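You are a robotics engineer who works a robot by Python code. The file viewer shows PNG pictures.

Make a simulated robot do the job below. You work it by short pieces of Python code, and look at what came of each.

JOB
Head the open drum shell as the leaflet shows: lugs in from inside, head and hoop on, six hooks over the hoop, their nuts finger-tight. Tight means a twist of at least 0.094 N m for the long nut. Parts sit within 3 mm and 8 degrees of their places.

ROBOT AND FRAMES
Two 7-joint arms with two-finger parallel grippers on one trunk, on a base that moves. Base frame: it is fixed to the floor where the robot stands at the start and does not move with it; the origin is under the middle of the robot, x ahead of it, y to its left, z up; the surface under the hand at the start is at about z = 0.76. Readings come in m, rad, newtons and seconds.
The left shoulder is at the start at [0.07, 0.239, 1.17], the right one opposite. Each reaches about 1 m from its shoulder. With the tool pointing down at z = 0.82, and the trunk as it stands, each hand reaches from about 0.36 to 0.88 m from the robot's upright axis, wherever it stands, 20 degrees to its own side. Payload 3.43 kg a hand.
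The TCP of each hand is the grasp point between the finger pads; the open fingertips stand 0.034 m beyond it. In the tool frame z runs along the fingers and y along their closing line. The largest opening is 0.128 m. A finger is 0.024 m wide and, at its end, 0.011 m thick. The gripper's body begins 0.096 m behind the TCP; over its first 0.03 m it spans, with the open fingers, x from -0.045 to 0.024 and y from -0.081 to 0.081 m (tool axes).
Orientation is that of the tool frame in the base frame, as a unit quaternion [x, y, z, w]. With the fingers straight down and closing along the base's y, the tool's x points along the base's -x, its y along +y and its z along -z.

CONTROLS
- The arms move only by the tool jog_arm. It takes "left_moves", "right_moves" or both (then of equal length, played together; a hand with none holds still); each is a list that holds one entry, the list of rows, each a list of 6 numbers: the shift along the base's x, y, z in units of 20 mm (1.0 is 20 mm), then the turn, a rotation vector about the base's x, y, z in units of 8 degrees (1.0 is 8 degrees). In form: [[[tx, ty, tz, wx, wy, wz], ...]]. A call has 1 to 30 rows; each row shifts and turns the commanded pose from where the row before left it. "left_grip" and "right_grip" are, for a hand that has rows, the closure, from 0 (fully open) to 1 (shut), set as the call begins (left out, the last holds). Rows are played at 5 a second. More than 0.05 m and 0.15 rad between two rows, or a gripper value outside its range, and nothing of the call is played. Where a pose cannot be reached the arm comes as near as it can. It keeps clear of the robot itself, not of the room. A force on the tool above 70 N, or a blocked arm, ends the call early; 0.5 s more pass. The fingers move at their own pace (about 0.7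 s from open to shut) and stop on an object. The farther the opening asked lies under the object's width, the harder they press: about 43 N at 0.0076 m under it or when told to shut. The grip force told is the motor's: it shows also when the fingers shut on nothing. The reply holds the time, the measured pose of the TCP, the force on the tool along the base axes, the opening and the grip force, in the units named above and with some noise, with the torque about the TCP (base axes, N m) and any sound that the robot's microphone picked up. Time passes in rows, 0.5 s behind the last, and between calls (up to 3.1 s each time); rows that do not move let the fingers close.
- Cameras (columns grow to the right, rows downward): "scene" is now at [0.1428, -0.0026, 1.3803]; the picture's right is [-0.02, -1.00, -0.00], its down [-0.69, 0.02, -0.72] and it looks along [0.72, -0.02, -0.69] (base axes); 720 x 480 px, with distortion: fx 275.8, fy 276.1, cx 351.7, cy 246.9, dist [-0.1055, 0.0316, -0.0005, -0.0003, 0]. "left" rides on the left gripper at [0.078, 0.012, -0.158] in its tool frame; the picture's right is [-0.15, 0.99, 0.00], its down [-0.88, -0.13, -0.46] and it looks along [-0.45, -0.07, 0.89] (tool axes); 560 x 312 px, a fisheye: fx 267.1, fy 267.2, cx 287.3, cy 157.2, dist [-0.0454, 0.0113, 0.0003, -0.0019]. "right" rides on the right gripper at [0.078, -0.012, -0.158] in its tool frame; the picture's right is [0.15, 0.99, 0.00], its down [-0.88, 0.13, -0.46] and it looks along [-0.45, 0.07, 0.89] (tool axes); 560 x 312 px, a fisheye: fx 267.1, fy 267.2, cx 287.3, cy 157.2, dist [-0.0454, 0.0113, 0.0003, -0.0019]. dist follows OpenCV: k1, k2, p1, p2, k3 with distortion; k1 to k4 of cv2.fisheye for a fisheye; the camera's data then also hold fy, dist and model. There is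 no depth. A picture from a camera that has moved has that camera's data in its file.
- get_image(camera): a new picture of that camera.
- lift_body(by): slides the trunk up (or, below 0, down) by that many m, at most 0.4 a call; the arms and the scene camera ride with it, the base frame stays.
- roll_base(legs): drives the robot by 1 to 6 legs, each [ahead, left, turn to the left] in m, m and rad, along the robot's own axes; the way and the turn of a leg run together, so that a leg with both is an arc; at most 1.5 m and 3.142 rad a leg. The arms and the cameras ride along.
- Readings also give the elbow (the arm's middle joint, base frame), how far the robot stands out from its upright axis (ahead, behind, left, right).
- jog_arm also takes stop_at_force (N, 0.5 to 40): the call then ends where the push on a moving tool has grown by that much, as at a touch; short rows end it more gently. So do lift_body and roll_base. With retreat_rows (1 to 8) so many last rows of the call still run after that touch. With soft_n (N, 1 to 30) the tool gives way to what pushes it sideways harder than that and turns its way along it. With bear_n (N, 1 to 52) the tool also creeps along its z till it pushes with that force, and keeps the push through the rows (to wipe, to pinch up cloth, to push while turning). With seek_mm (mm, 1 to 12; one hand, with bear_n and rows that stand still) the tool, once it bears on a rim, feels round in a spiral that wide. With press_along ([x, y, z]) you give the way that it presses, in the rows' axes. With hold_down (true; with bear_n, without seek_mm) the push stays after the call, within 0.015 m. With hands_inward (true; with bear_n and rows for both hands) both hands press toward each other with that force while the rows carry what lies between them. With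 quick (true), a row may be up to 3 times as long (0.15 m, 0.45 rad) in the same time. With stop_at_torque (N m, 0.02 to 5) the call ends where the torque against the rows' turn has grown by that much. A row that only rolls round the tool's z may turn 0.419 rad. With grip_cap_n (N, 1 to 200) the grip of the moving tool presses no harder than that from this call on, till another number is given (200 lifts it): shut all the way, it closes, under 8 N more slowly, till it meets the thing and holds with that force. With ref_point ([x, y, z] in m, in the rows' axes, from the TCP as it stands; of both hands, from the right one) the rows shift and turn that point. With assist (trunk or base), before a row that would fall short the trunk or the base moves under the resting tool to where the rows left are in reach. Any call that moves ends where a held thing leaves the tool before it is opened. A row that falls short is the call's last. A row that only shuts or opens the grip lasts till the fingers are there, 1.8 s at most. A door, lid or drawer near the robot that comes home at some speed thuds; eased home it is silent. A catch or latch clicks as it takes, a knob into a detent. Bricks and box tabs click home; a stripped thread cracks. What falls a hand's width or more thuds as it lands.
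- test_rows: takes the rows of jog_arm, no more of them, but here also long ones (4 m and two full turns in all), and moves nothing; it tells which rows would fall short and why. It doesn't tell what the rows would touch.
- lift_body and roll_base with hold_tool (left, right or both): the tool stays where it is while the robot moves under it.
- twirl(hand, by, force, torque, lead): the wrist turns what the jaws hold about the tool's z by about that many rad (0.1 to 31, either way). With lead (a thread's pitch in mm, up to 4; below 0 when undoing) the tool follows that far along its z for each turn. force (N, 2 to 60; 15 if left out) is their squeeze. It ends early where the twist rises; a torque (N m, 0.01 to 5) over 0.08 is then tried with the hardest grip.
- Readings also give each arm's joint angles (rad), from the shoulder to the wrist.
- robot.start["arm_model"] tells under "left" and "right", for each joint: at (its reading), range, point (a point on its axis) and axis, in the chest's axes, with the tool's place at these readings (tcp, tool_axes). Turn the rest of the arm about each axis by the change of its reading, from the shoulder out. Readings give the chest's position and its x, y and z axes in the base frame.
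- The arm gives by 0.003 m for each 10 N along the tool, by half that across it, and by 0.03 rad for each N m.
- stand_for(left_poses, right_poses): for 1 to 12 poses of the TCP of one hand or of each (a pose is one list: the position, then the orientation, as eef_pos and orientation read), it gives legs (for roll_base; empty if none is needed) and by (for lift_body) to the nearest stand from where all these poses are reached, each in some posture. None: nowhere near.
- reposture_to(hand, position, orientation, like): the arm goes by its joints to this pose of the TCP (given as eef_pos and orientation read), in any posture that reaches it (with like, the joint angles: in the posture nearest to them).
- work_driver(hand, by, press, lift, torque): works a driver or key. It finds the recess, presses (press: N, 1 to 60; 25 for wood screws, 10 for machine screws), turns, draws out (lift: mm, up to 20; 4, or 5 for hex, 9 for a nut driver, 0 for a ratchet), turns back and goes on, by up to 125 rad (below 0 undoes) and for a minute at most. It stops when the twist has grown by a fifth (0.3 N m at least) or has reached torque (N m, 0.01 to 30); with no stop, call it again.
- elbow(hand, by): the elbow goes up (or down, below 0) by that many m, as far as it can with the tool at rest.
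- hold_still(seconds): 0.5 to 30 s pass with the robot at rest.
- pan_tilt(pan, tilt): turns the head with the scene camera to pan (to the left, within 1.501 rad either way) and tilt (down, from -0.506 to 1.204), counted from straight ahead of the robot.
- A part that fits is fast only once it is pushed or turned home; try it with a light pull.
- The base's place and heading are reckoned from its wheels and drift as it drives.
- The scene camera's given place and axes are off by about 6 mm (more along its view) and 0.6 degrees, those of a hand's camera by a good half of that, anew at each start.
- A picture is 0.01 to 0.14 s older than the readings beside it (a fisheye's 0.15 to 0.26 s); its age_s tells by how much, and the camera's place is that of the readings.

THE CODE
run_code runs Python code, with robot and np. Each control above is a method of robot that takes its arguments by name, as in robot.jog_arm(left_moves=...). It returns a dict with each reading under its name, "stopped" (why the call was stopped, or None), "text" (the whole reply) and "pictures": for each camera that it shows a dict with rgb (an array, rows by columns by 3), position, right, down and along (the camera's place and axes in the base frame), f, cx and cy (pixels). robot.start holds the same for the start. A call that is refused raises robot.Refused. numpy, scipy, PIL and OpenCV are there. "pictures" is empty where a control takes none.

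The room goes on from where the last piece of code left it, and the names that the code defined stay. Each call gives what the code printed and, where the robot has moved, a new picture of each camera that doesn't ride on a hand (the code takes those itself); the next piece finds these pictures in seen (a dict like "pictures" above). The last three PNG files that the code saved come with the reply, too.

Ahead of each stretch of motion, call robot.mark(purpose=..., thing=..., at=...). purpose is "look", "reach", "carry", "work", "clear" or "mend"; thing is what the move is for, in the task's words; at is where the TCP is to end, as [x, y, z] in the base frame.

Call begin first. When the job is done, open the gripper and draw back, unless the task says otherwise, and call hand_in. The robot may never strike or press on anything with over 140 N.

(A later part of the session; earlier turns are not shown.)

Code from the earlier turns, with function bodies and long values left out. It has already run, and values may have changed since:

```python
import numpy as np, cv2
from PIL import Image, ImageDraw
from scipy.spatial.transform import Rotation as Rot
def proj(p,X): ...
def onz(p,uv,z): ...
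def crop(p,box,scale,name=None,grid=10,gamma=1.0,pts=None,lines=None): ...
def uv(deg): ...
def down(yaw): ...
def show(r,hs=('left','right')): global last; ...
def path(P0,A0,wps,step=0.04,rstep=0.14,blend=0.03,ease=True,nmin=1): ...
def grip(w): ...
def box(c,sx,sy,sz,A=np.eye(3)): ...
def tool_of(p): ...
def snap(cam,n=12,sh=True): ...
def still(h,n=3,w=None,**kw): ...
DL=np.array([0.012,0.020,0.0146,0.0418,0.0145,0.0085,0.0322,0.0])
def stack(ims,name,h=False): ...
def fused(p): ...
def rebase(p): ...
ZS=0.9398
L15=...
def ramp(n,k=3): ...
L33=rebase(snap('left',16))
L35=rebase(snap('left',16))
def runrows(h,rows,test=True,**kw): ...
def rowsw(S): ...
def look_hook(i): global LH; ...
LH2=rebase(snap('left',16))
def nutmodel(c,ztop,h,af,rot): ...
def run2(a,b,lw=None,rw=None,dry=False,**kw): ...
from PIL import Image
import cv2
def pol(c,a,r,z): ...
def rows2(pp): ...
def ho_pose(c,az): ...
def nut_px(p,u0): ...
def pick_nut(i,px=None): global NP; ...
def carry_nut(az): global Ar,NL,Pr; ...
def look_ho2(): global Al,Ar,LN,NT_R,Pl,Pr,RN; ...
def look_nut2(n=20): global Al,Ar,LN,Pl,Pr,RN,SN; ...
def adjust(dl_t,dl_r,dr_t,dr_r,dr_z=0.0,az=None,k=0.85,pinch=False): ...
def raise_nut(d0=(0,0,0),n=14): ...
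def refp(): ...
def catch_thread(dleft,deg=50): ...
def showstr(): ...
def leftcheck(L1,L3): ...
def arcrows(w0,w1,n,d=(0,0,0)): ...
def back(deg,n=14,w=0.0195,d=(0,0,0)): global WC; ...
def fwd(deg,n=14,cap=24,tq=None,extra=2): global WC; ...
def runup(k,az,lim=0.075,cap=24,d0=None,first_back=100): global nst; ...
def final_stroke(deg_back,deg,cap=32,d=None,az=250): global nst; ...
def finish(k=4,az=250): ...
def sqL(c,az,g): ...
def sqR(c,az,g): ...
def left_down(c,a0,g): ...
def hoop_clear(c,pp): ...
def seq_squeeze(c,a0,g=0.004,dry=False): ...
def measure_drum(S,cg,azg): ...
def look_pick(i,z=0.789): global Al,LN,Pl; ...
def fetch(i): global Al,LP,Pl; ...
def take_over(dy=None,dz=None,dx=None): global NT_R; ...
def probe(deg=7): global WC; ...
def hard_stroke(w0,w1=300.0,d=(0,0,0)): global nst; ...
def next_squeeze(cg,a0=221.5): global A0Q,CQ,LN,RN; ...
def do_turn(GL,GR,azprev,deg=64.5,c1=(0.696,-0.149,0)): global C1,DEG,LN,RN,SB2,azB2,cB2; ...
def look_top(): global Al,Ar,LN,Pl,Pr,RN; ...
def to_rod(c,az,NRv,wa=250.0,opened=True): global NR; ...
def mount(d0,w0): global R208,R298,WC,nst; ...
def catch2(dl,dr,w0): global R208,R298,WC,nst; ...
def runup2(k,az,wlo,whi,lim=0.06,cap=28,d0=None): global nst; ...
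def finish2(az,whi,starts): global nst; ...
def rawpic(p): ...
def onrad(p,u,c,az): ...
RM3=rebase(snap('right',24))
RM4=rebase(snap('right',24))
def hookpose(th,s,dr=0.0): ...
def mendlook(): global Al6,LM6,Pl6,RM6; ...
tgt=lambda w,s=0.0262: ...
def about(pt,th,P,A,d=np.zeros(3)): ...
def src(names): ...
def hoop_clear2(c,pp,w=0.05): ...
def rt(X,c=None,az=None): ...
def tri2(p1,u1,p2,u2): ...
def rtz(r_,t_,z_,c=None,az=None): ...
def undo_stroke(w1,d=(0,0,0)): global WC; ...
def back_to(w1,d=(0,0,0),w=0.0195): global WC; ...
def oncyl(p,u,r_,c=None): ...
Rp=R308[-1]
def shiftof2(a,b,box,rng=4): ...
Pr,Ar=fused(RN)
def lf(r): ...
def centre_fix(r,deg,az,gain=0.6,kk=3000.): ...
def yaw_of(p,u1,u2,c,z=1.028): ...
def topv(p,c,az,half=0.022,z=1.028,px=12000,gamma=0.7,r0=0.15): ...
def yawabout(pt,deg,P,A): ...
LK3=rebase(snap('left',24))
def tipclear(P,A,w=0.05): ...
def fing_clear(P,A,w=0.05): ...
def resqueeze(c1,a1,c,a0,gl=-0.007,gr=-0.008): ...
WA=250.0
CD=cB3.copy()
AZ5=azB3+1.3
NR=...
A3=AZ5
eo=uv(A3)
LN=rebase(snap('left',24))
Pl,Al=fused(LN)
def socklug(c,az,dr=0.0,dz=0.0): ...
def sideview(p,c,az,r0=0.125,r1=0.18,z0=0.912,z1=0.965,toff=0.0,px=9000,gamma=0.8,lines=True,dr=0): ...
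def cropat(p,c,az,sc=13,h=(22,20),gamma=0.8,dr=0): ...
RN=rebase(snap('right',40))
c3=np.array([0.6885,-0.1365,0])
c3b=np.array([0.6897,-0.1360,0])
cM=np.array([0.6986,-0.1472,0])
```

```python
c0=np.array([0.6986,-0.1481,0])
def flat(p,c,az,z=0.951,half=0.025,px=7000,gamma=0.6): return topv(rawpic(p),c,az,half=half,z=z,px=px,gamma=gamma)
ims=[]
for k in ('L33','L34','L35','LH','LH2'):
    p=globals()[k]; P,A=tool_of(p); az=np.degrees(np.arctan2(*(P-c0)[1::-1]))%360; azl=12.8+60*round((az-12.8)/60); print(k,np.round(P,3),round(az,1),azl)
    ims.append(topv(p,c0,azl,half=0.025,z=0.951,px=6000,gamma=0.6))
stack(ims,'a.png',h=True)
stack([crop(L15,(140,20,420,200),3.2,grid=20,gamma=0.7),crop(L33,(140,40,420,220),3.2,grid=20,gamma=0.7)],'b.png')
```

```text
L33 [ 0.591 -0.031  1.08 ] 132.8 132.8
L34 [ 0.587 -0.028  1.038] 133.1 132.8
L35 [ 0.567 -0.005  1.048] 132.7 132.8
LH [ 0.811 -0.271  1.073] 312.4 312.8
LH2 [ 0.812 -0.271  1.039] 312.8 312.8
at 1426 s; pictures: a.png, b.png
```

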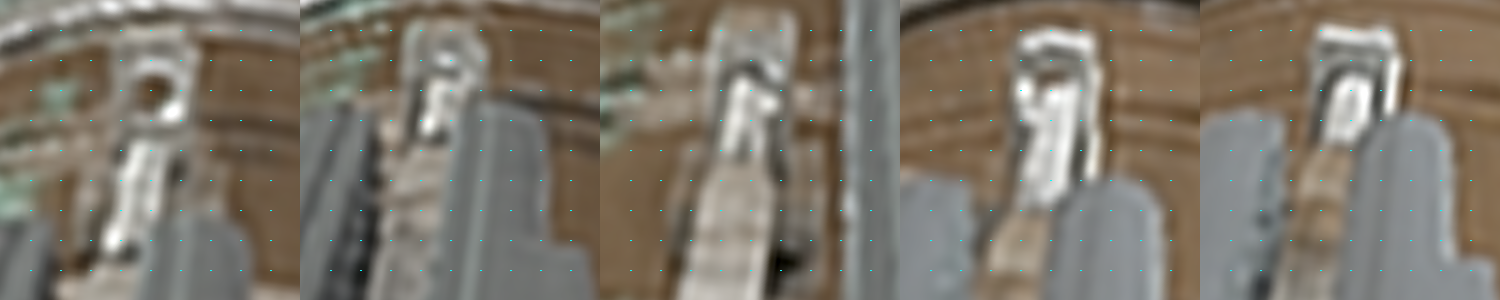

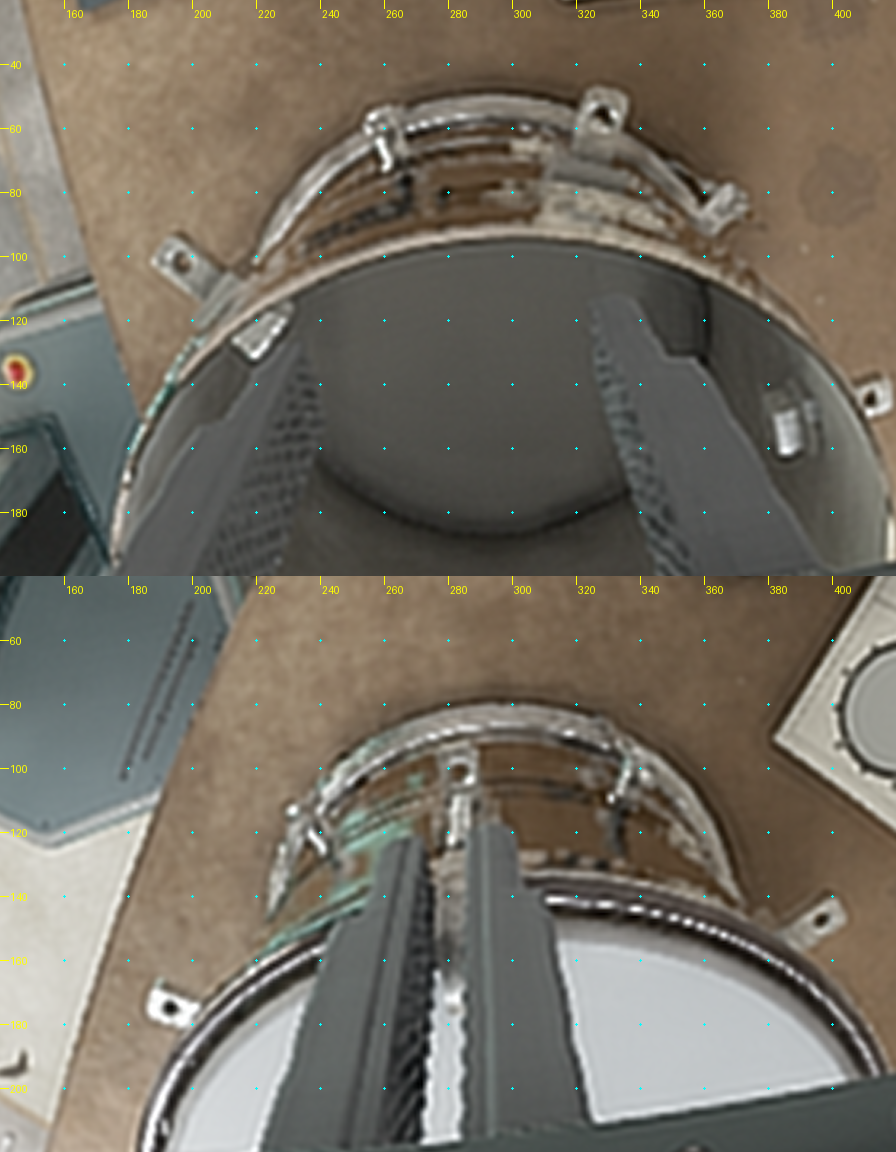

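```python
from scipy.ndimage import map_coordinates as mc_, gaussian_filter1d as g1_
def radprof(p,c,az,z,t0,t1,r0,r1):
    rr=np.arange(r0,r1,0.0001); acc=0
    for t in np.linspace(t0,t1,9):
        X=np.array([np.r_[c[:2],z]+r_*uv(az+np.degrees(t/0.145)) for r_ in rr]); U=proj(p,X)
        acc=acc+mc_(np.mean(p['rgb0'],2),[U[:,1],U[:,0]],order=3)/9
    return rr,acc
def head_edge(p,c,az,ts):
    out=[]
    for t0,t1 in ts:
        rr,a_=radprof(p,c,az,1.024,t0,t1,0.125,0.142); g=np.gradient(g1_(a_,4)); out.append(round(rr[g.argmin()],4))
    return out
sets=[('L33',L33,c0,132.8,[(-0.045,-0.03),(0.035,0.05)]),('L35',L35,c0,132.8,[(-0.012,-0.006),(0.006,0.012)]),('LH',LH,c0,312.8,[(-0.045,-0.03),(0.035,0.05)]),('LH2',LH2,c0,312.8,[(-0.04,-0.03),(0.035,0.045)]),('lug5',LN,CD,AZ5-0.6,[(-0.012,-0.006),(0.0,0.006)]),('lug3',LK3,c3b,257.,[(-0.018,-0.010),(0.010,0.018)])]
for k,p,c,az,ts in sets: print(k,head_edge(p,c,az,ts))
stack([topv(p,c,az,half=0.014,z=0.944,px=8500,gamma=0.8,r0=0.16) for k,p,c,az,ts in sets],'a.png',h=True)
stack([topv(p,c,az,half=0.05,z=1.024,px=2400,gamma=0.8,r0=0.14) for k,p,c,az,ts in sets],'b.png',h=True)
```

```text
L33 [np.float64(0.1354), np.float64(0.1414)]
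L35 [np.float64(0.1274), np.float64(0.134)]
LH [np.float64(0.137), np.float64(0.1386)]
LH2 [np.float64(0.1365), np.float64(0.1412)]
lug5 [np.float64(0.1351), np.float64(0.135)]
lug3 [np.float64(0.1344), np.float64(0.1348)]
at 1426 s; pictures: a.png, b.png
```

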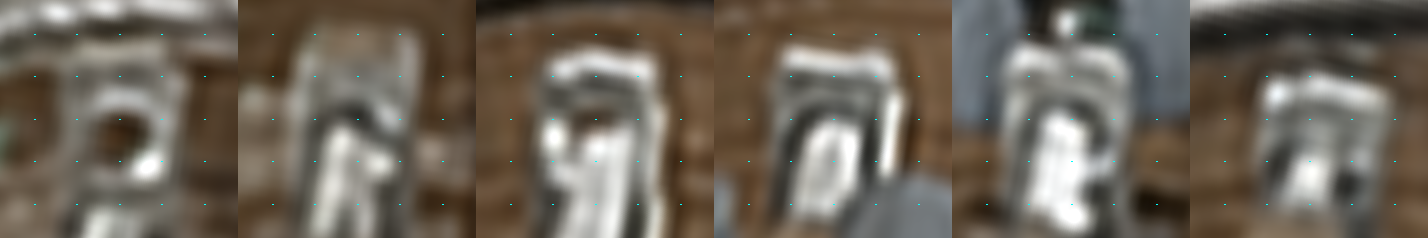

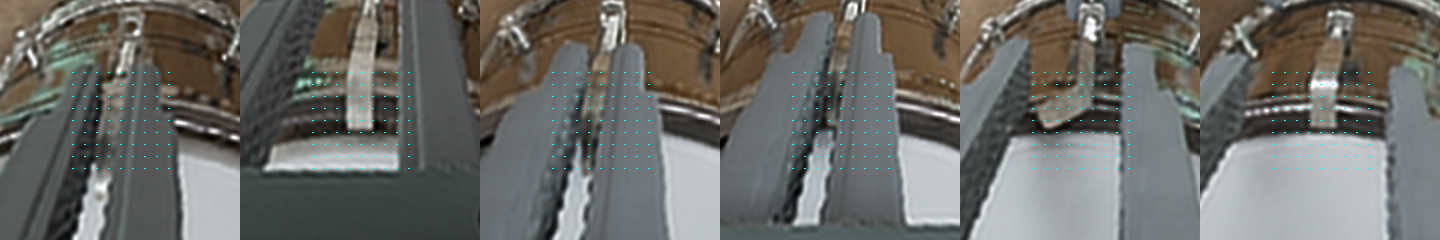

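```python
LK5a=LN
S5=rtz(0.1518,-0.0037,0); T5=rtz(0.1430,0.0141,0); e5=(S5-T5)/np.linalg.norm(S5-T5); yaw5=np.degrees(np.arctan2(e5[1],e5[0]))%360; print(yaw5)
PT=S5-0.0045*e5+[0,0,1.0655]; AT=down(yaw5-180)
robot.mark(purpose='mend',thing='hook',at=[float(v) for v in PT-[0,0,0.006]])
r=runrows('left',rows2(path(Pl,Al,[(PT,AT)]))+[[0.]*6],left_grip=grip(0.018))
LN=rebase(snap('left',24)); Pl,Al=fused(LN); print(rt(Pl),rt(PT))
tips=lambda P,A,w,z:[np.array([np.r_[(P+A@[x,s*y,0])[:2],z] for x,y in((-.012,w/2),(.012,w/2),(.012,w/2+.011),(-.012,w/2+.011),(-.012,w/2))]) for s in(1,-1)]
crop(LN,(245,105,325,185),11,name='b.png',grid=5,gamma=0.7,lines=tips(Pl,Al,0.018,1.026))
```

```text
183.79778973795496
t=1429.1 stop=None
 left P=[ 0.6478 -0.2811  1.0663] z=[-0.002  0.004 -1.   ] x=[-0.998 -0.068  0.002] F=[0.2, 0.2, 0.1] T=[0.04, -0.01, -0.01] w=0.0200 gf=0.2 q=[1.401, 0.278, -1.454, 1.88, 1.435, -1.688, 1.553] elb=[0.582, 0.0481, 1.2685]
r 0.1475 t -0.0005 z 1.0663 r 0.1498 t 0.0003 z 1.0655
at 1429 s; pictures: scene, b.png
```

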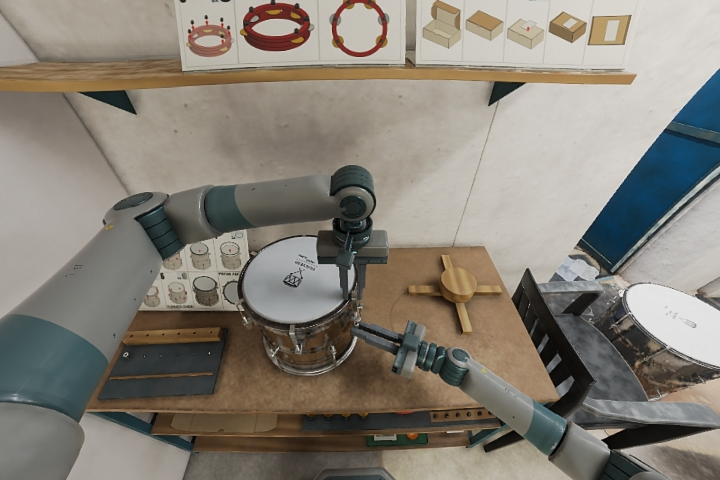

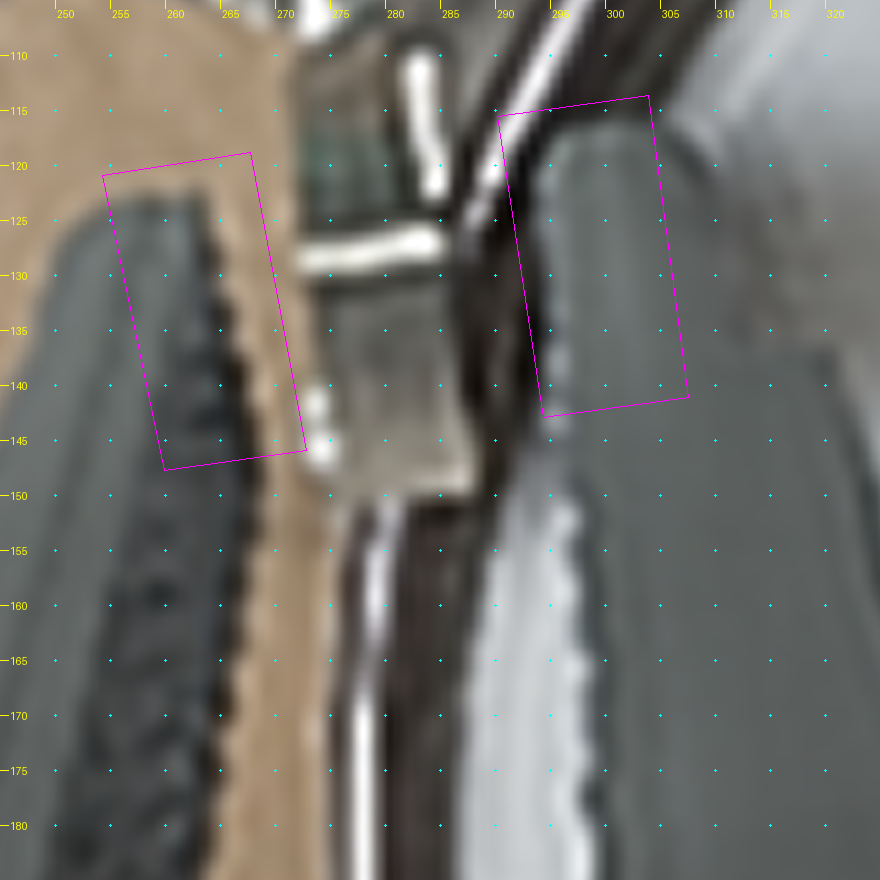

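```python
lat=uv(yaw5+90)
r=runrows('left',rowsw([0.0015*lat+[0,0,-0.002],[0,0,-0.002]]+[[0,0,-0.001]]*8),stop_at_force=2.0); lf(r)
LN=rebase(snap('left',24)); Pl,Al=fused(LN); print(rt(Pl),'tips z',(Pl+0.034*Al[:,2])[2])
SN=snap('scene',30)
stack([crop(LN,(245,105,325,175),9,grid=5,gamma=0.7),crop(SN,(335,280,370,315),18,grid=5,gamma=0.7)],'b.png',h=True)
```

```text
t=1430.2 stop=stopped in row 3 (left hand): the force on the tool changed by as much as was asked; the commanded pose now lies on the row's line, as far along as the tool got
 left P=[ 0.6481 -0.2823  1.0657] z=[-0.002  0.004 -1.   ] x=[-0.998 -0.07   0.002] F=[0.0, -0.7, 0.1] T=[0.0, 0.01, -0.03] w=0.0200 gf=0.2 q=[1.401, 0.272, -1.456, 1.874, 1.433, -1.689, 1.553] elb=[0.5822, 0.0479, 1.2693]
      left r/t/z 0.6 0.3 0.1 | right 0.5 0.2 0.2 | left at r 0.1486 t 0.0006 z 1.0657
r 0.1488 t 0.0005 z 1.0654 tips z 1.0313791690472103
at 1430 s; pictures: scene, b.png
```

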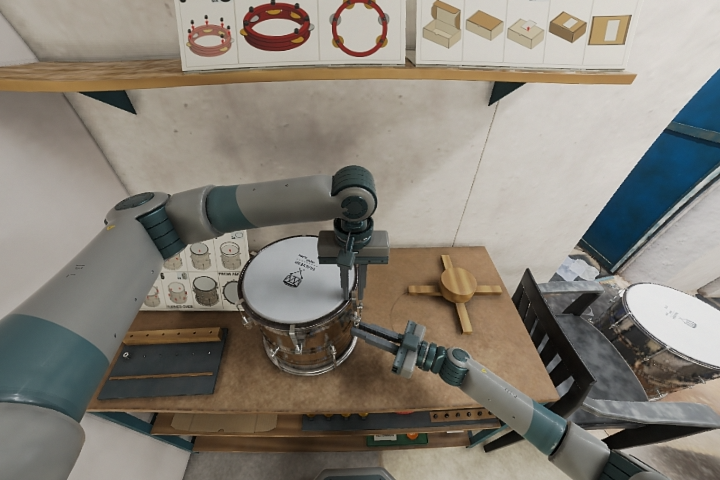

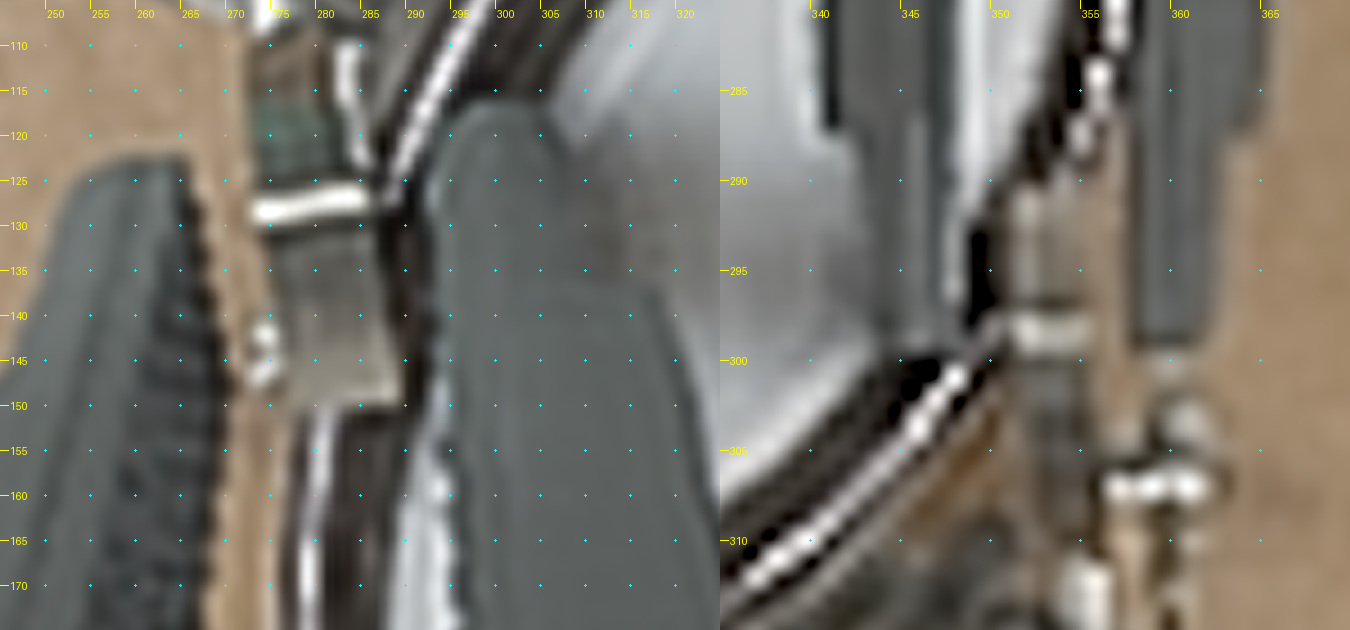

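```python
r=runrows('left',rowsw([0.0005*lat+[0,0,-0.002],[0,0,-0.002]]+[[0,0,-0.001]]*6),stop_at_force=3.2); lf(r)
LN=rebase(snap('left',24)); Pl,Al=fused(LN); print(rt(Pl),'tips z',(Pl+0.034*Al[:,2])[2])
SN=snap('scene',30)
stack([crop(LN,(245,105,325,175),9,grid=5,gamma=0.7),crop(SN,(335,280,370,315),18,grid=5,gamma=0.7)],'b.png',h=True)
```

```text
t=1431.2 stop=stopped in row 3 (left hand): the force on the tool changed by as much as was asked; the commanded pose now lies on the row's line, as far along as the tool got
 left P=[ 0.6484 -0.2823  1.0657] z=[-0.002 -0.    -1.   ] x=[-0.998 -0.068  0.002] F=[0.3, 0.1, 0.0] T=[0.01, 0.01, -0.05] w=0.0195 gf=0.2 q=[1.4, 0.276, -1.452, 1.876, 1.433, -1.686, 1.552] elb=[0.5814, 0.0487, 1.2674]
      left r/t/z -0.2 0.2 0.0 | right 0.3 0.6 -0.5 | left at r 0.1485 t 0.0009 z 1.0657
r 0.1488 t 0.0009 z 1.0654 tips z 1.031397039224563
at 1431 s; pictures: scene, b.png
```

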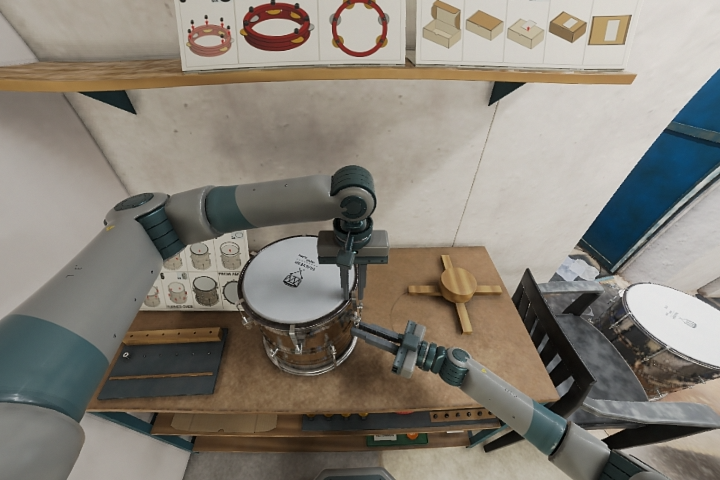

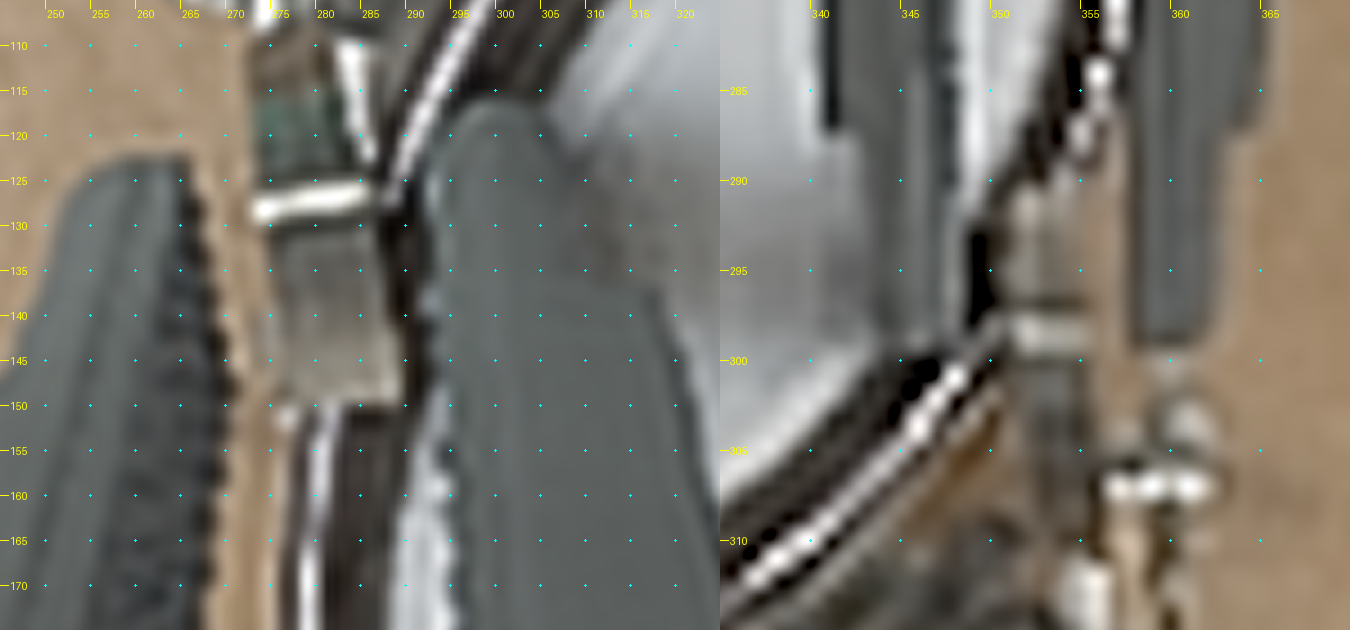

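```python
r=robot.jog_arm(left_moves=[rowsw([[0,0,-0.001]])+[[0.]*6]*3],left_grip=1.0,grip_cap_n=18); show(r,['left']); lf(r)
LN=rebase(snap('left',24)); Pl,Al=fused(LN); print(rt(Pl),'tips z',(Pl+0.034*Al[:,2])[2])
SN=snap('scene',30)
stack([crop(LN,(245,105,325,175),9,grid=5,gamma=0.7),crop(SN,(335,280,370,315),18,grid=5,gamma=0.7)],'b.png',h=True)
```

```text
t=1433.0 stop=None
 left P=[ 0.6468 -0.2834  1.0662] z=[ 0.002  0.    -1.   ] x=[-0.998 -0.07  -0.002] F=[0.0, -1.2, 4.7] T=[0.0, -0.06, -0.02] w=0.0000 gf=10.5 q=[1.4, 0.274, -1.452, 1.878, 1.428, -1.686, 1.555] elb=[0.5839, 0.0457, 1.2667]
      left r/t/z 0.4 0.6 4.6 | right 0.3 -0.1 -0.2 | left at r 0.1502 t -0.0002 z 1.0662
r 0.1506 t -0.0000 z 1.0660 tips z 1.0320204906280377
at 1433 s; pictures: scene, b.png
```

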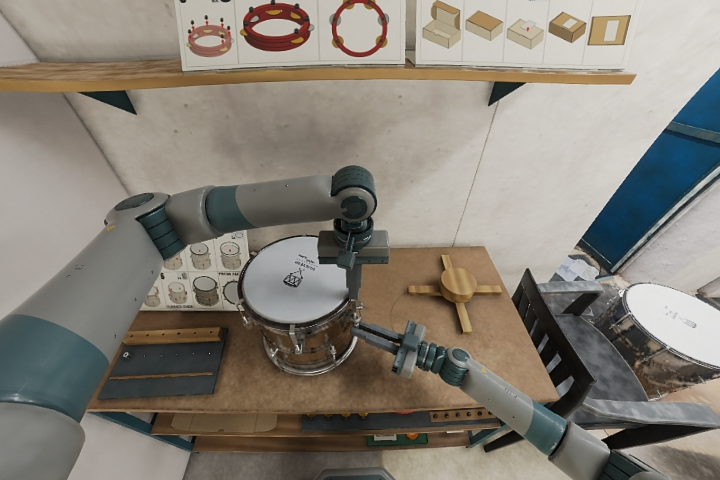

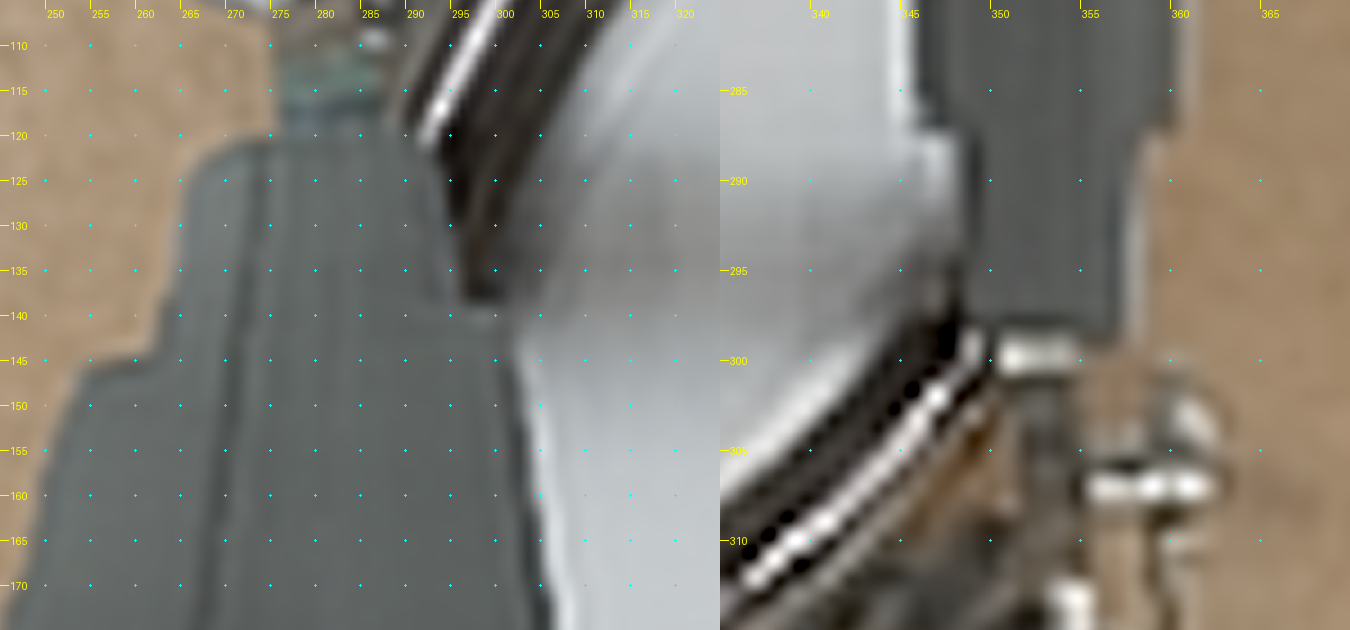

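```python
S0_=rtz(0.1535,-0.0050,0); S1_=rtz(0.1595,-0.0015,0)
def swing_pose(s):
    R_=Rot.from_euler('z',62*s,degrees=True).as_matrix(); Sx=S0_+(S1_-S0_)*min(1,s*1.5); return Sx+R_@(Pl-S0_),R_@Al
pp=[swing_pose(s) for s in np.r_[0,ramp(10,2)]]
robot.mark(purpose='mend',thing='hook',at=[float(v) for v in pp[-1][0]])
r=runrows('left',rows2(pp)+[[0.]*6]*2); lf(r)
LN=rebase(snap('left',24)); Pl,Al=fused(LN); print(rt(Pl),'tips z',(Pl+0.034*Al[:,2])[2])
SN=snap('scene',30); RN=rebase(snap('right',16))
stack([crop(LN,(245,85,325,155),9,grid=5,gamma=0.7),crop(SN,(335,280,370,315),18,grid=5,gamma=0.7)],'b.png',h=True)
```

```text
t=1435.5 stop=None
 left P=[ 0.6438 -0.2859  1.0649] z=[-0.005  0.004 -1.   ] x=[-0.412 -0.911 -0.002] F=[-0.4, 1.2, -0.2] T=[-0.01, 0.02, 0.0] w=0.0000 gf=10.6 q=[1.351, 0.26, -1.396, 1.88, 1.401, -1.749, 2.634] elb=[0.5814, 0.0423, 1.2503]
      left r/t/z 0.2 0.4 -0.1 | right 0.0 -0.1 -0.2 | left at r 0.1536 t -0.0020 z 1.0649
r 0.1533 t -0.0019 z 1.0648 tips z 1.0307857474548725
at 1436 s; pictures: scene, b.png
```

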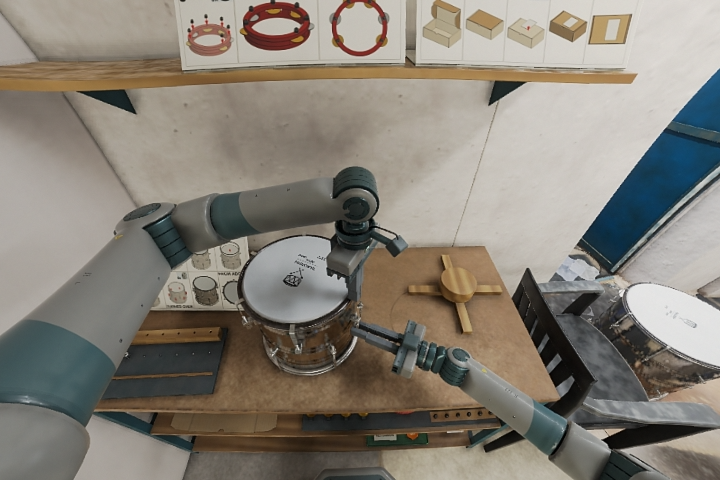

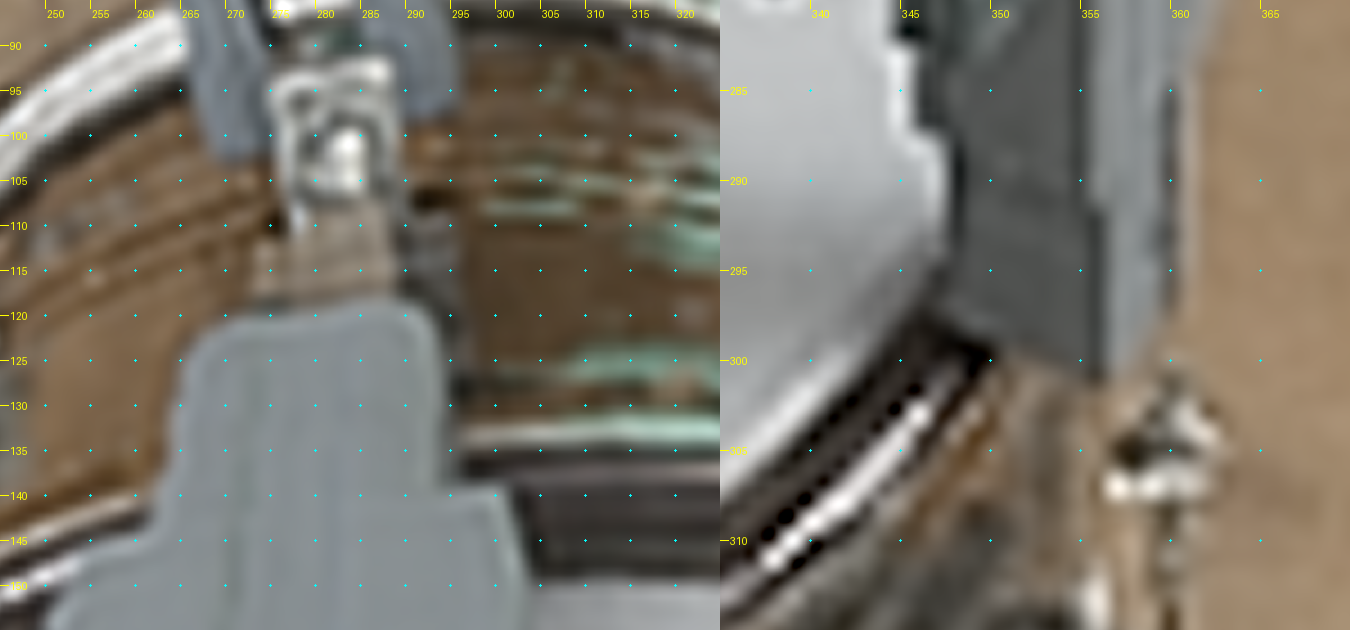

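```python
r=runrows('left',rowsw([[0,0,0.003]]))
PT=rtz(0.1665,-0.0015,1.068); AT=down(245-180)
r=runrows('left',rows2(path(Pl+[0,0,0.003],Al,[(PT,AT)],nmin=3))+[[0.]*6],left_grip=grip(0.028))
LN=rebase(snap('left',24)); RN=rebase(snap('right',16)); Pl,Al=fused(LN); print(rt(Pl))
stack([topv(LN,CD,AZ5,px=14000,z=1.031),crop(LN,(245,85,325,175),6.8,grid=5,gamma=0.7,lines=socklug(CD,AZ5-0.6))],'b.png',h=True)
crop(RN,(262,160,302,225),10,name='a.png',grid=5,gamma=0.6)
```

```text
t=1436.1 stop=None
 left P=[ 0.645  -0.2861  1.0674] z=[-0.004  0.007 -1.   ] x=[-0.411 -0.912 -0.004] F=[0.7, 0.5, 0.0] T=[0.01, -0.01, 0.04] w=0.0000 gf=10.5 q=[1.354, 0.262, -1.391, 1.88, 1.407, -1.752, 2.634] elb=[0.5818, 0.043, 1.2544]
t=1437.0 stop=None
 left P=[ 0.6401 -0.2979  1.0682] z=[ 0.002 -0.003 -1.   ] x=[-0.417 -0.909  0.002] F=[-0.2, -0.1, 0.8] T=[0.05, 0.0, 0.02] w=0.0280 gf=0.1 q=[1.353, 0.239, -1.391, 1.881, 1.401, -1.749, 2.648] elb=[0.583, 0.035, 1.2487]
r 0.1657 t -0.0009 z 1.0679
at 1437 s; pictures: scene, b.png, a.png
```

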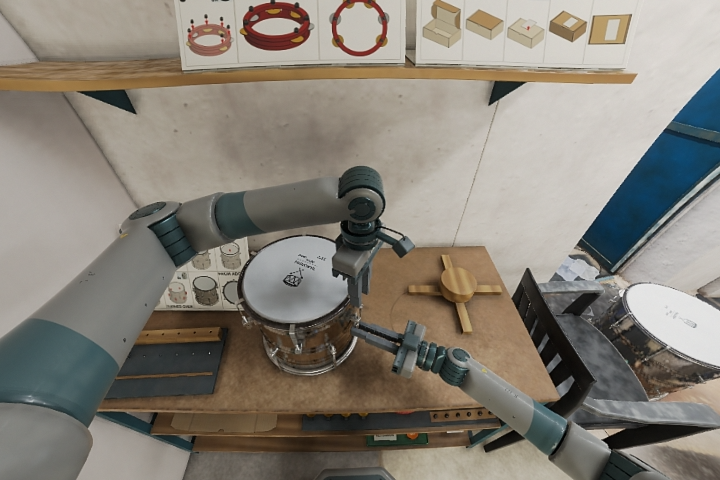

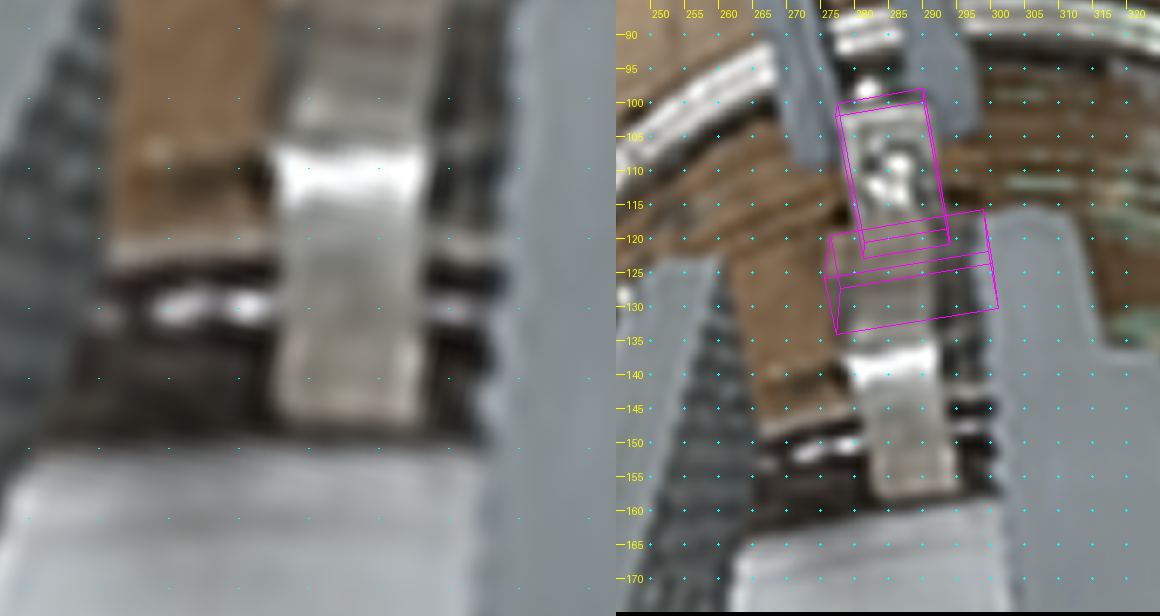

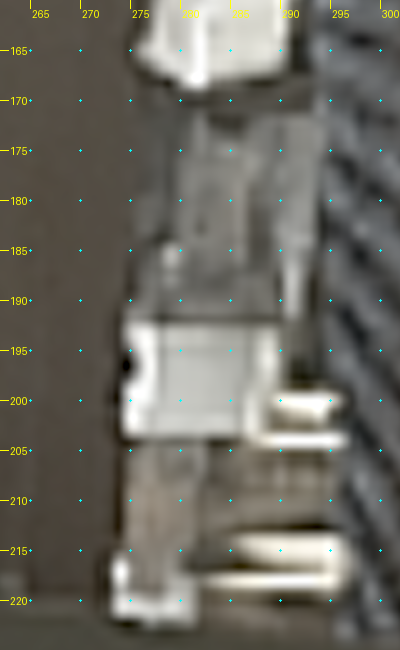

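```python
PT=rtz(0.1662,-0.0022,1.0405)
robot.mark(purpose='reach',thing='hook',at=[float(v) for v in PT])
a=rows2(path(Pl,Al,[(PT,AT)],step=0.01,nmin=4))+[[0.]*6]
dR=0.0022*eo-0.0012*uv(A3+90)
r=run2(a,rowsw([dR/3]*3))
assert np.linalg.norm(r['left_ft_force'])<3
r=still('left',2,w=0.0,grip_cap_n=24); lf(r)
look_nut2()
```

```text
t=1438.2 stop=None
 left P=[ 0.6384 -0.2971  1.0401] z=[-0.002 -0.004 -1.   ] x=[-0.424 -0.906  0.004] F=[-0.4, 0.8, -0.2] T=[0.03, 0.01, 0.01] w=0.0280 gf=0.0 q=[1.312, 0.243, -1.421, 1.878, 1.354, -1.723, 2.63] elb=[0.5786, 0.0363, 1.2317]
 right P=[ 0.6334 -0.3151  0.8936] z=[0.347 0.938 0.004] x=[ 0.001  0.004 -1.   ] F=[0.2, -0.5, 0.2] T=[0.02, -0.01, 0.03] w=0.0123 gf=24.0 q=[0.119, 0.586, -0.75, 1.744, -0.717, 0.419, 1.197] elb=[0.3123, -0.7648, 0.974]
t=1439.6 stop=None
 left P=[ 0.6384 -0.2976  1.0402] z=[ 0.  0. -1.] x=[-0.424 -0.906 -0.   ] F=[-0.4, 0.9, 0.4] T=[-0.02, 0.0, 0.0] w=0.0094 gf=24.3 q=[1.314, 0.241, -1.421, 1.878, 1.351, -1.726, 2.632] elb=[0.5789, 0.0324, 1.235]
      left r/t/z 0.2 -0.1 -0.1 | right -0.0 -0.0 -0.2 | left at r 0.1665 t -0.0025 z 1.0402
nut top [ 0.6426 -0.2912  0.9165] r 0.1590 az 247.12 left [ 0.6383 -0.2976  1.04  ]
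at 1440 s; pictures: scene, b.png
```

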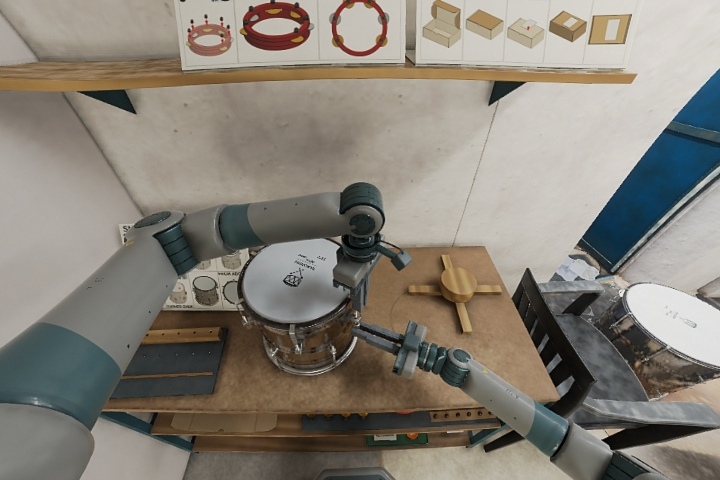

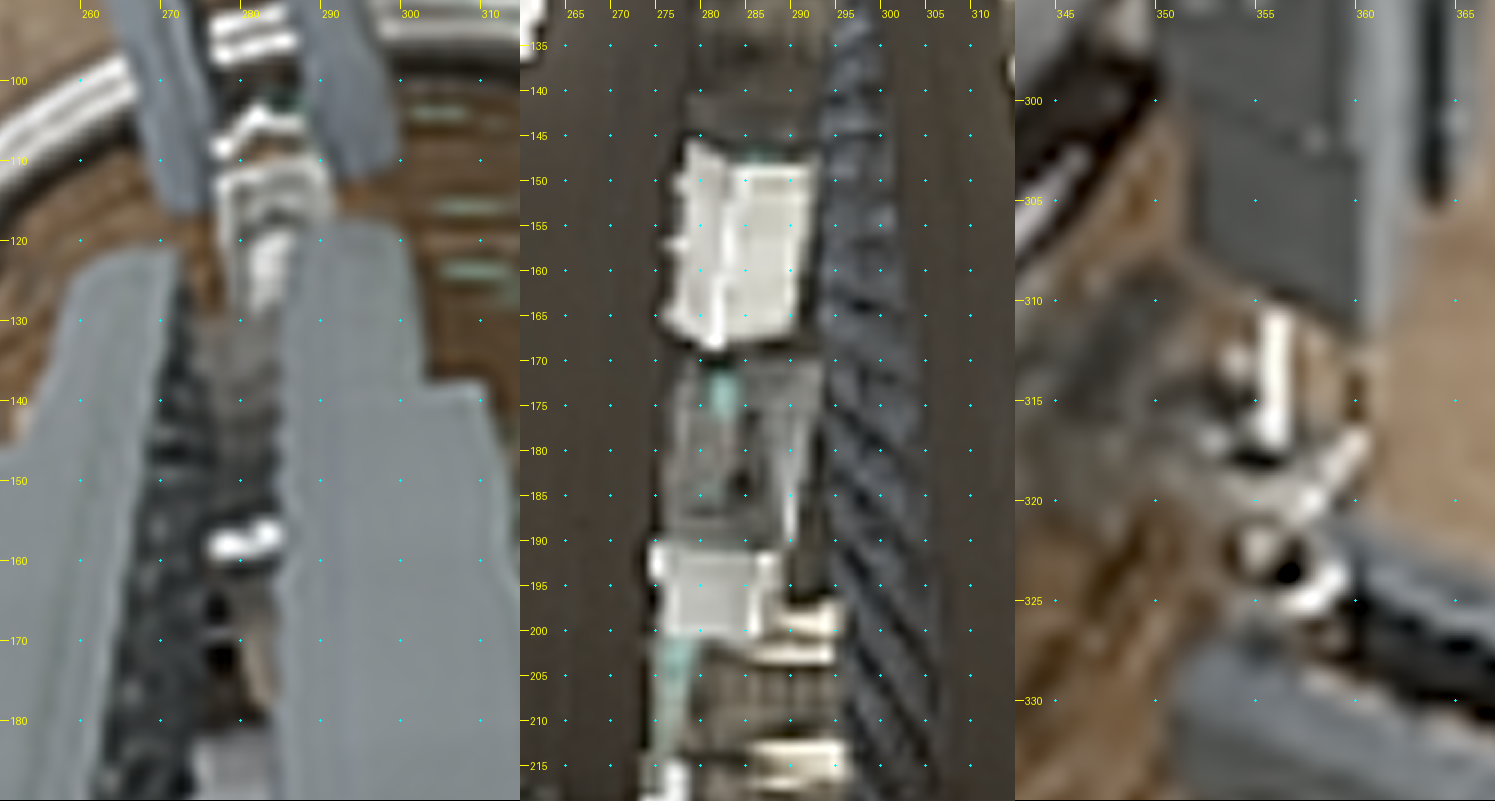

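```python
zt=(Pr+Ar@NR)[2]
for nm_,u,z in [('nut corner',(282.2,102.8),zt),('lug edge',(283.5,110.0),0.944),('rod outer at eye',(283.5,119.3),0.944),('bend',(280.3,157.3),1.031)]:
    print(nm_,rt(onz(LN,np.array(u,float),z)))
print('nut model',rt(Pr+Ar@NR))
nt=Pr+Ar@NR
stack([crop(LN,(268,95,300,135),16,grid=5,gamma=0.8,lines=nutmodel(nt,nt[2],0.017,0.013,WA+90)[:1]+socklug(CD,AZ5-0.6)[12:]),topv(LN,CD,AZ5,px=14000,z=1.031),crop(RN,(268,160,298,200),16,grid=5,gamma=0.6)],'b.png',h=True)
```

```text
nut corner r 0.1673 t -0.0017 z 0.9165
lug edge r 0.1670 t -0.0035 z 0.9440
rod outer at eye r 0.1573 t -0.0015 z 0.9440
bend r 0.1587 t -0.0006 z 1.0310
nut model r 0.1590 t -0.0010 z 0.9165
at 1440 s; pictures: b.png
```

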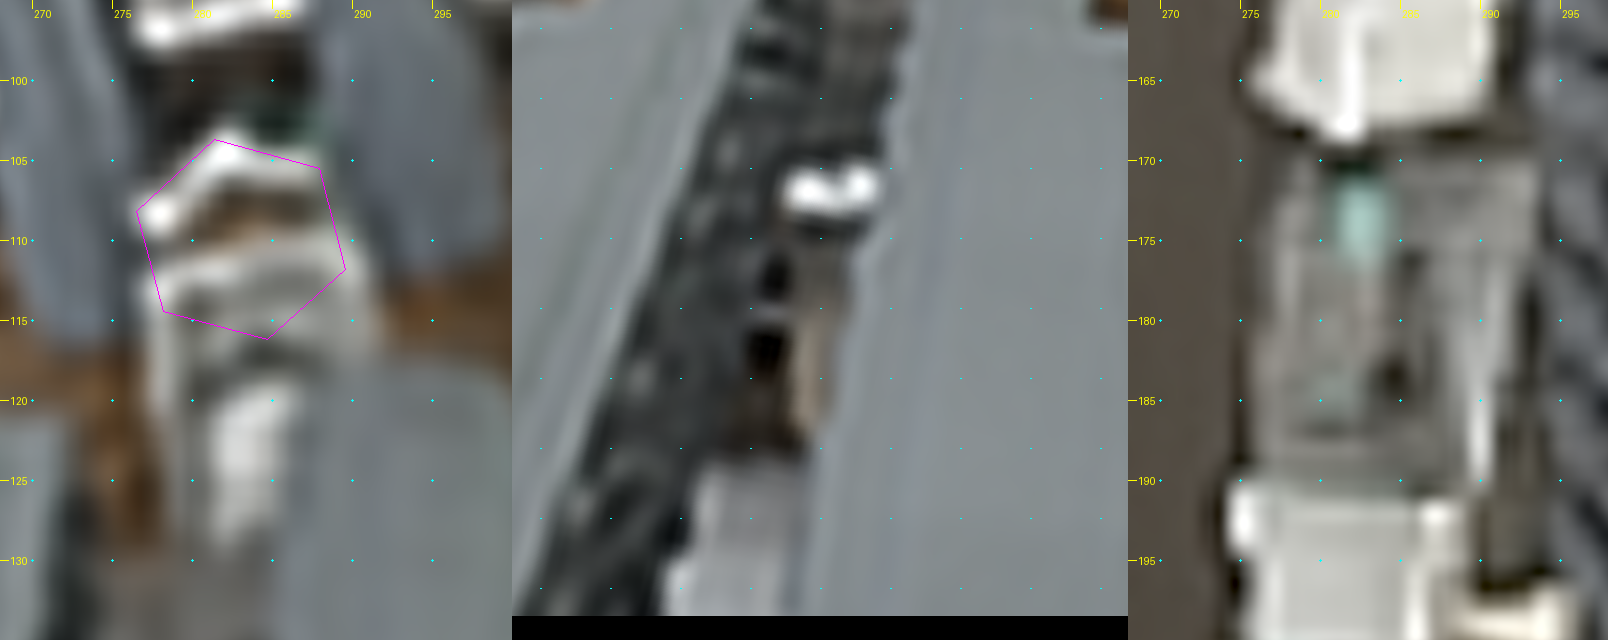

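```python
r=mount(-0.0017*eo+0.0002*uv(A3+90),WA); lf(r)
```

```text
t=1442.2 wa 249.7 nut [ 0.6428 -0.2893  0.9272] w 0.0123 gf 24 twist 0.028 F [0.5, 0.4, -0.2] leftF [0.3, -0.6, -0.9] leftTz -0.01 q6 0.39 stopped in row 10 (right hand): the force on the tool changed by as much as was asked; the commanded pose now lies on the row's line, as far along as the tool got {'stopped in row 10 (right hand)': "the force on the tool changed by as much as was asked; the commanded pose now lies on the row's line, as far along as the tool got"}
nut top [ 0.643  -0.289   0.9272] r 0.1568 az 246.93 left [ 0.6382 -0.2982  1.0414]
unexpected 0.927194352084993
      left r/t/z 0.4 0.5 -0.9 | right -0.6 0.3 -0.2 | left at r 0.1674 t -0.0024 z 1.0415
at 1442 s; pictures: scene, b.png, a.png
```

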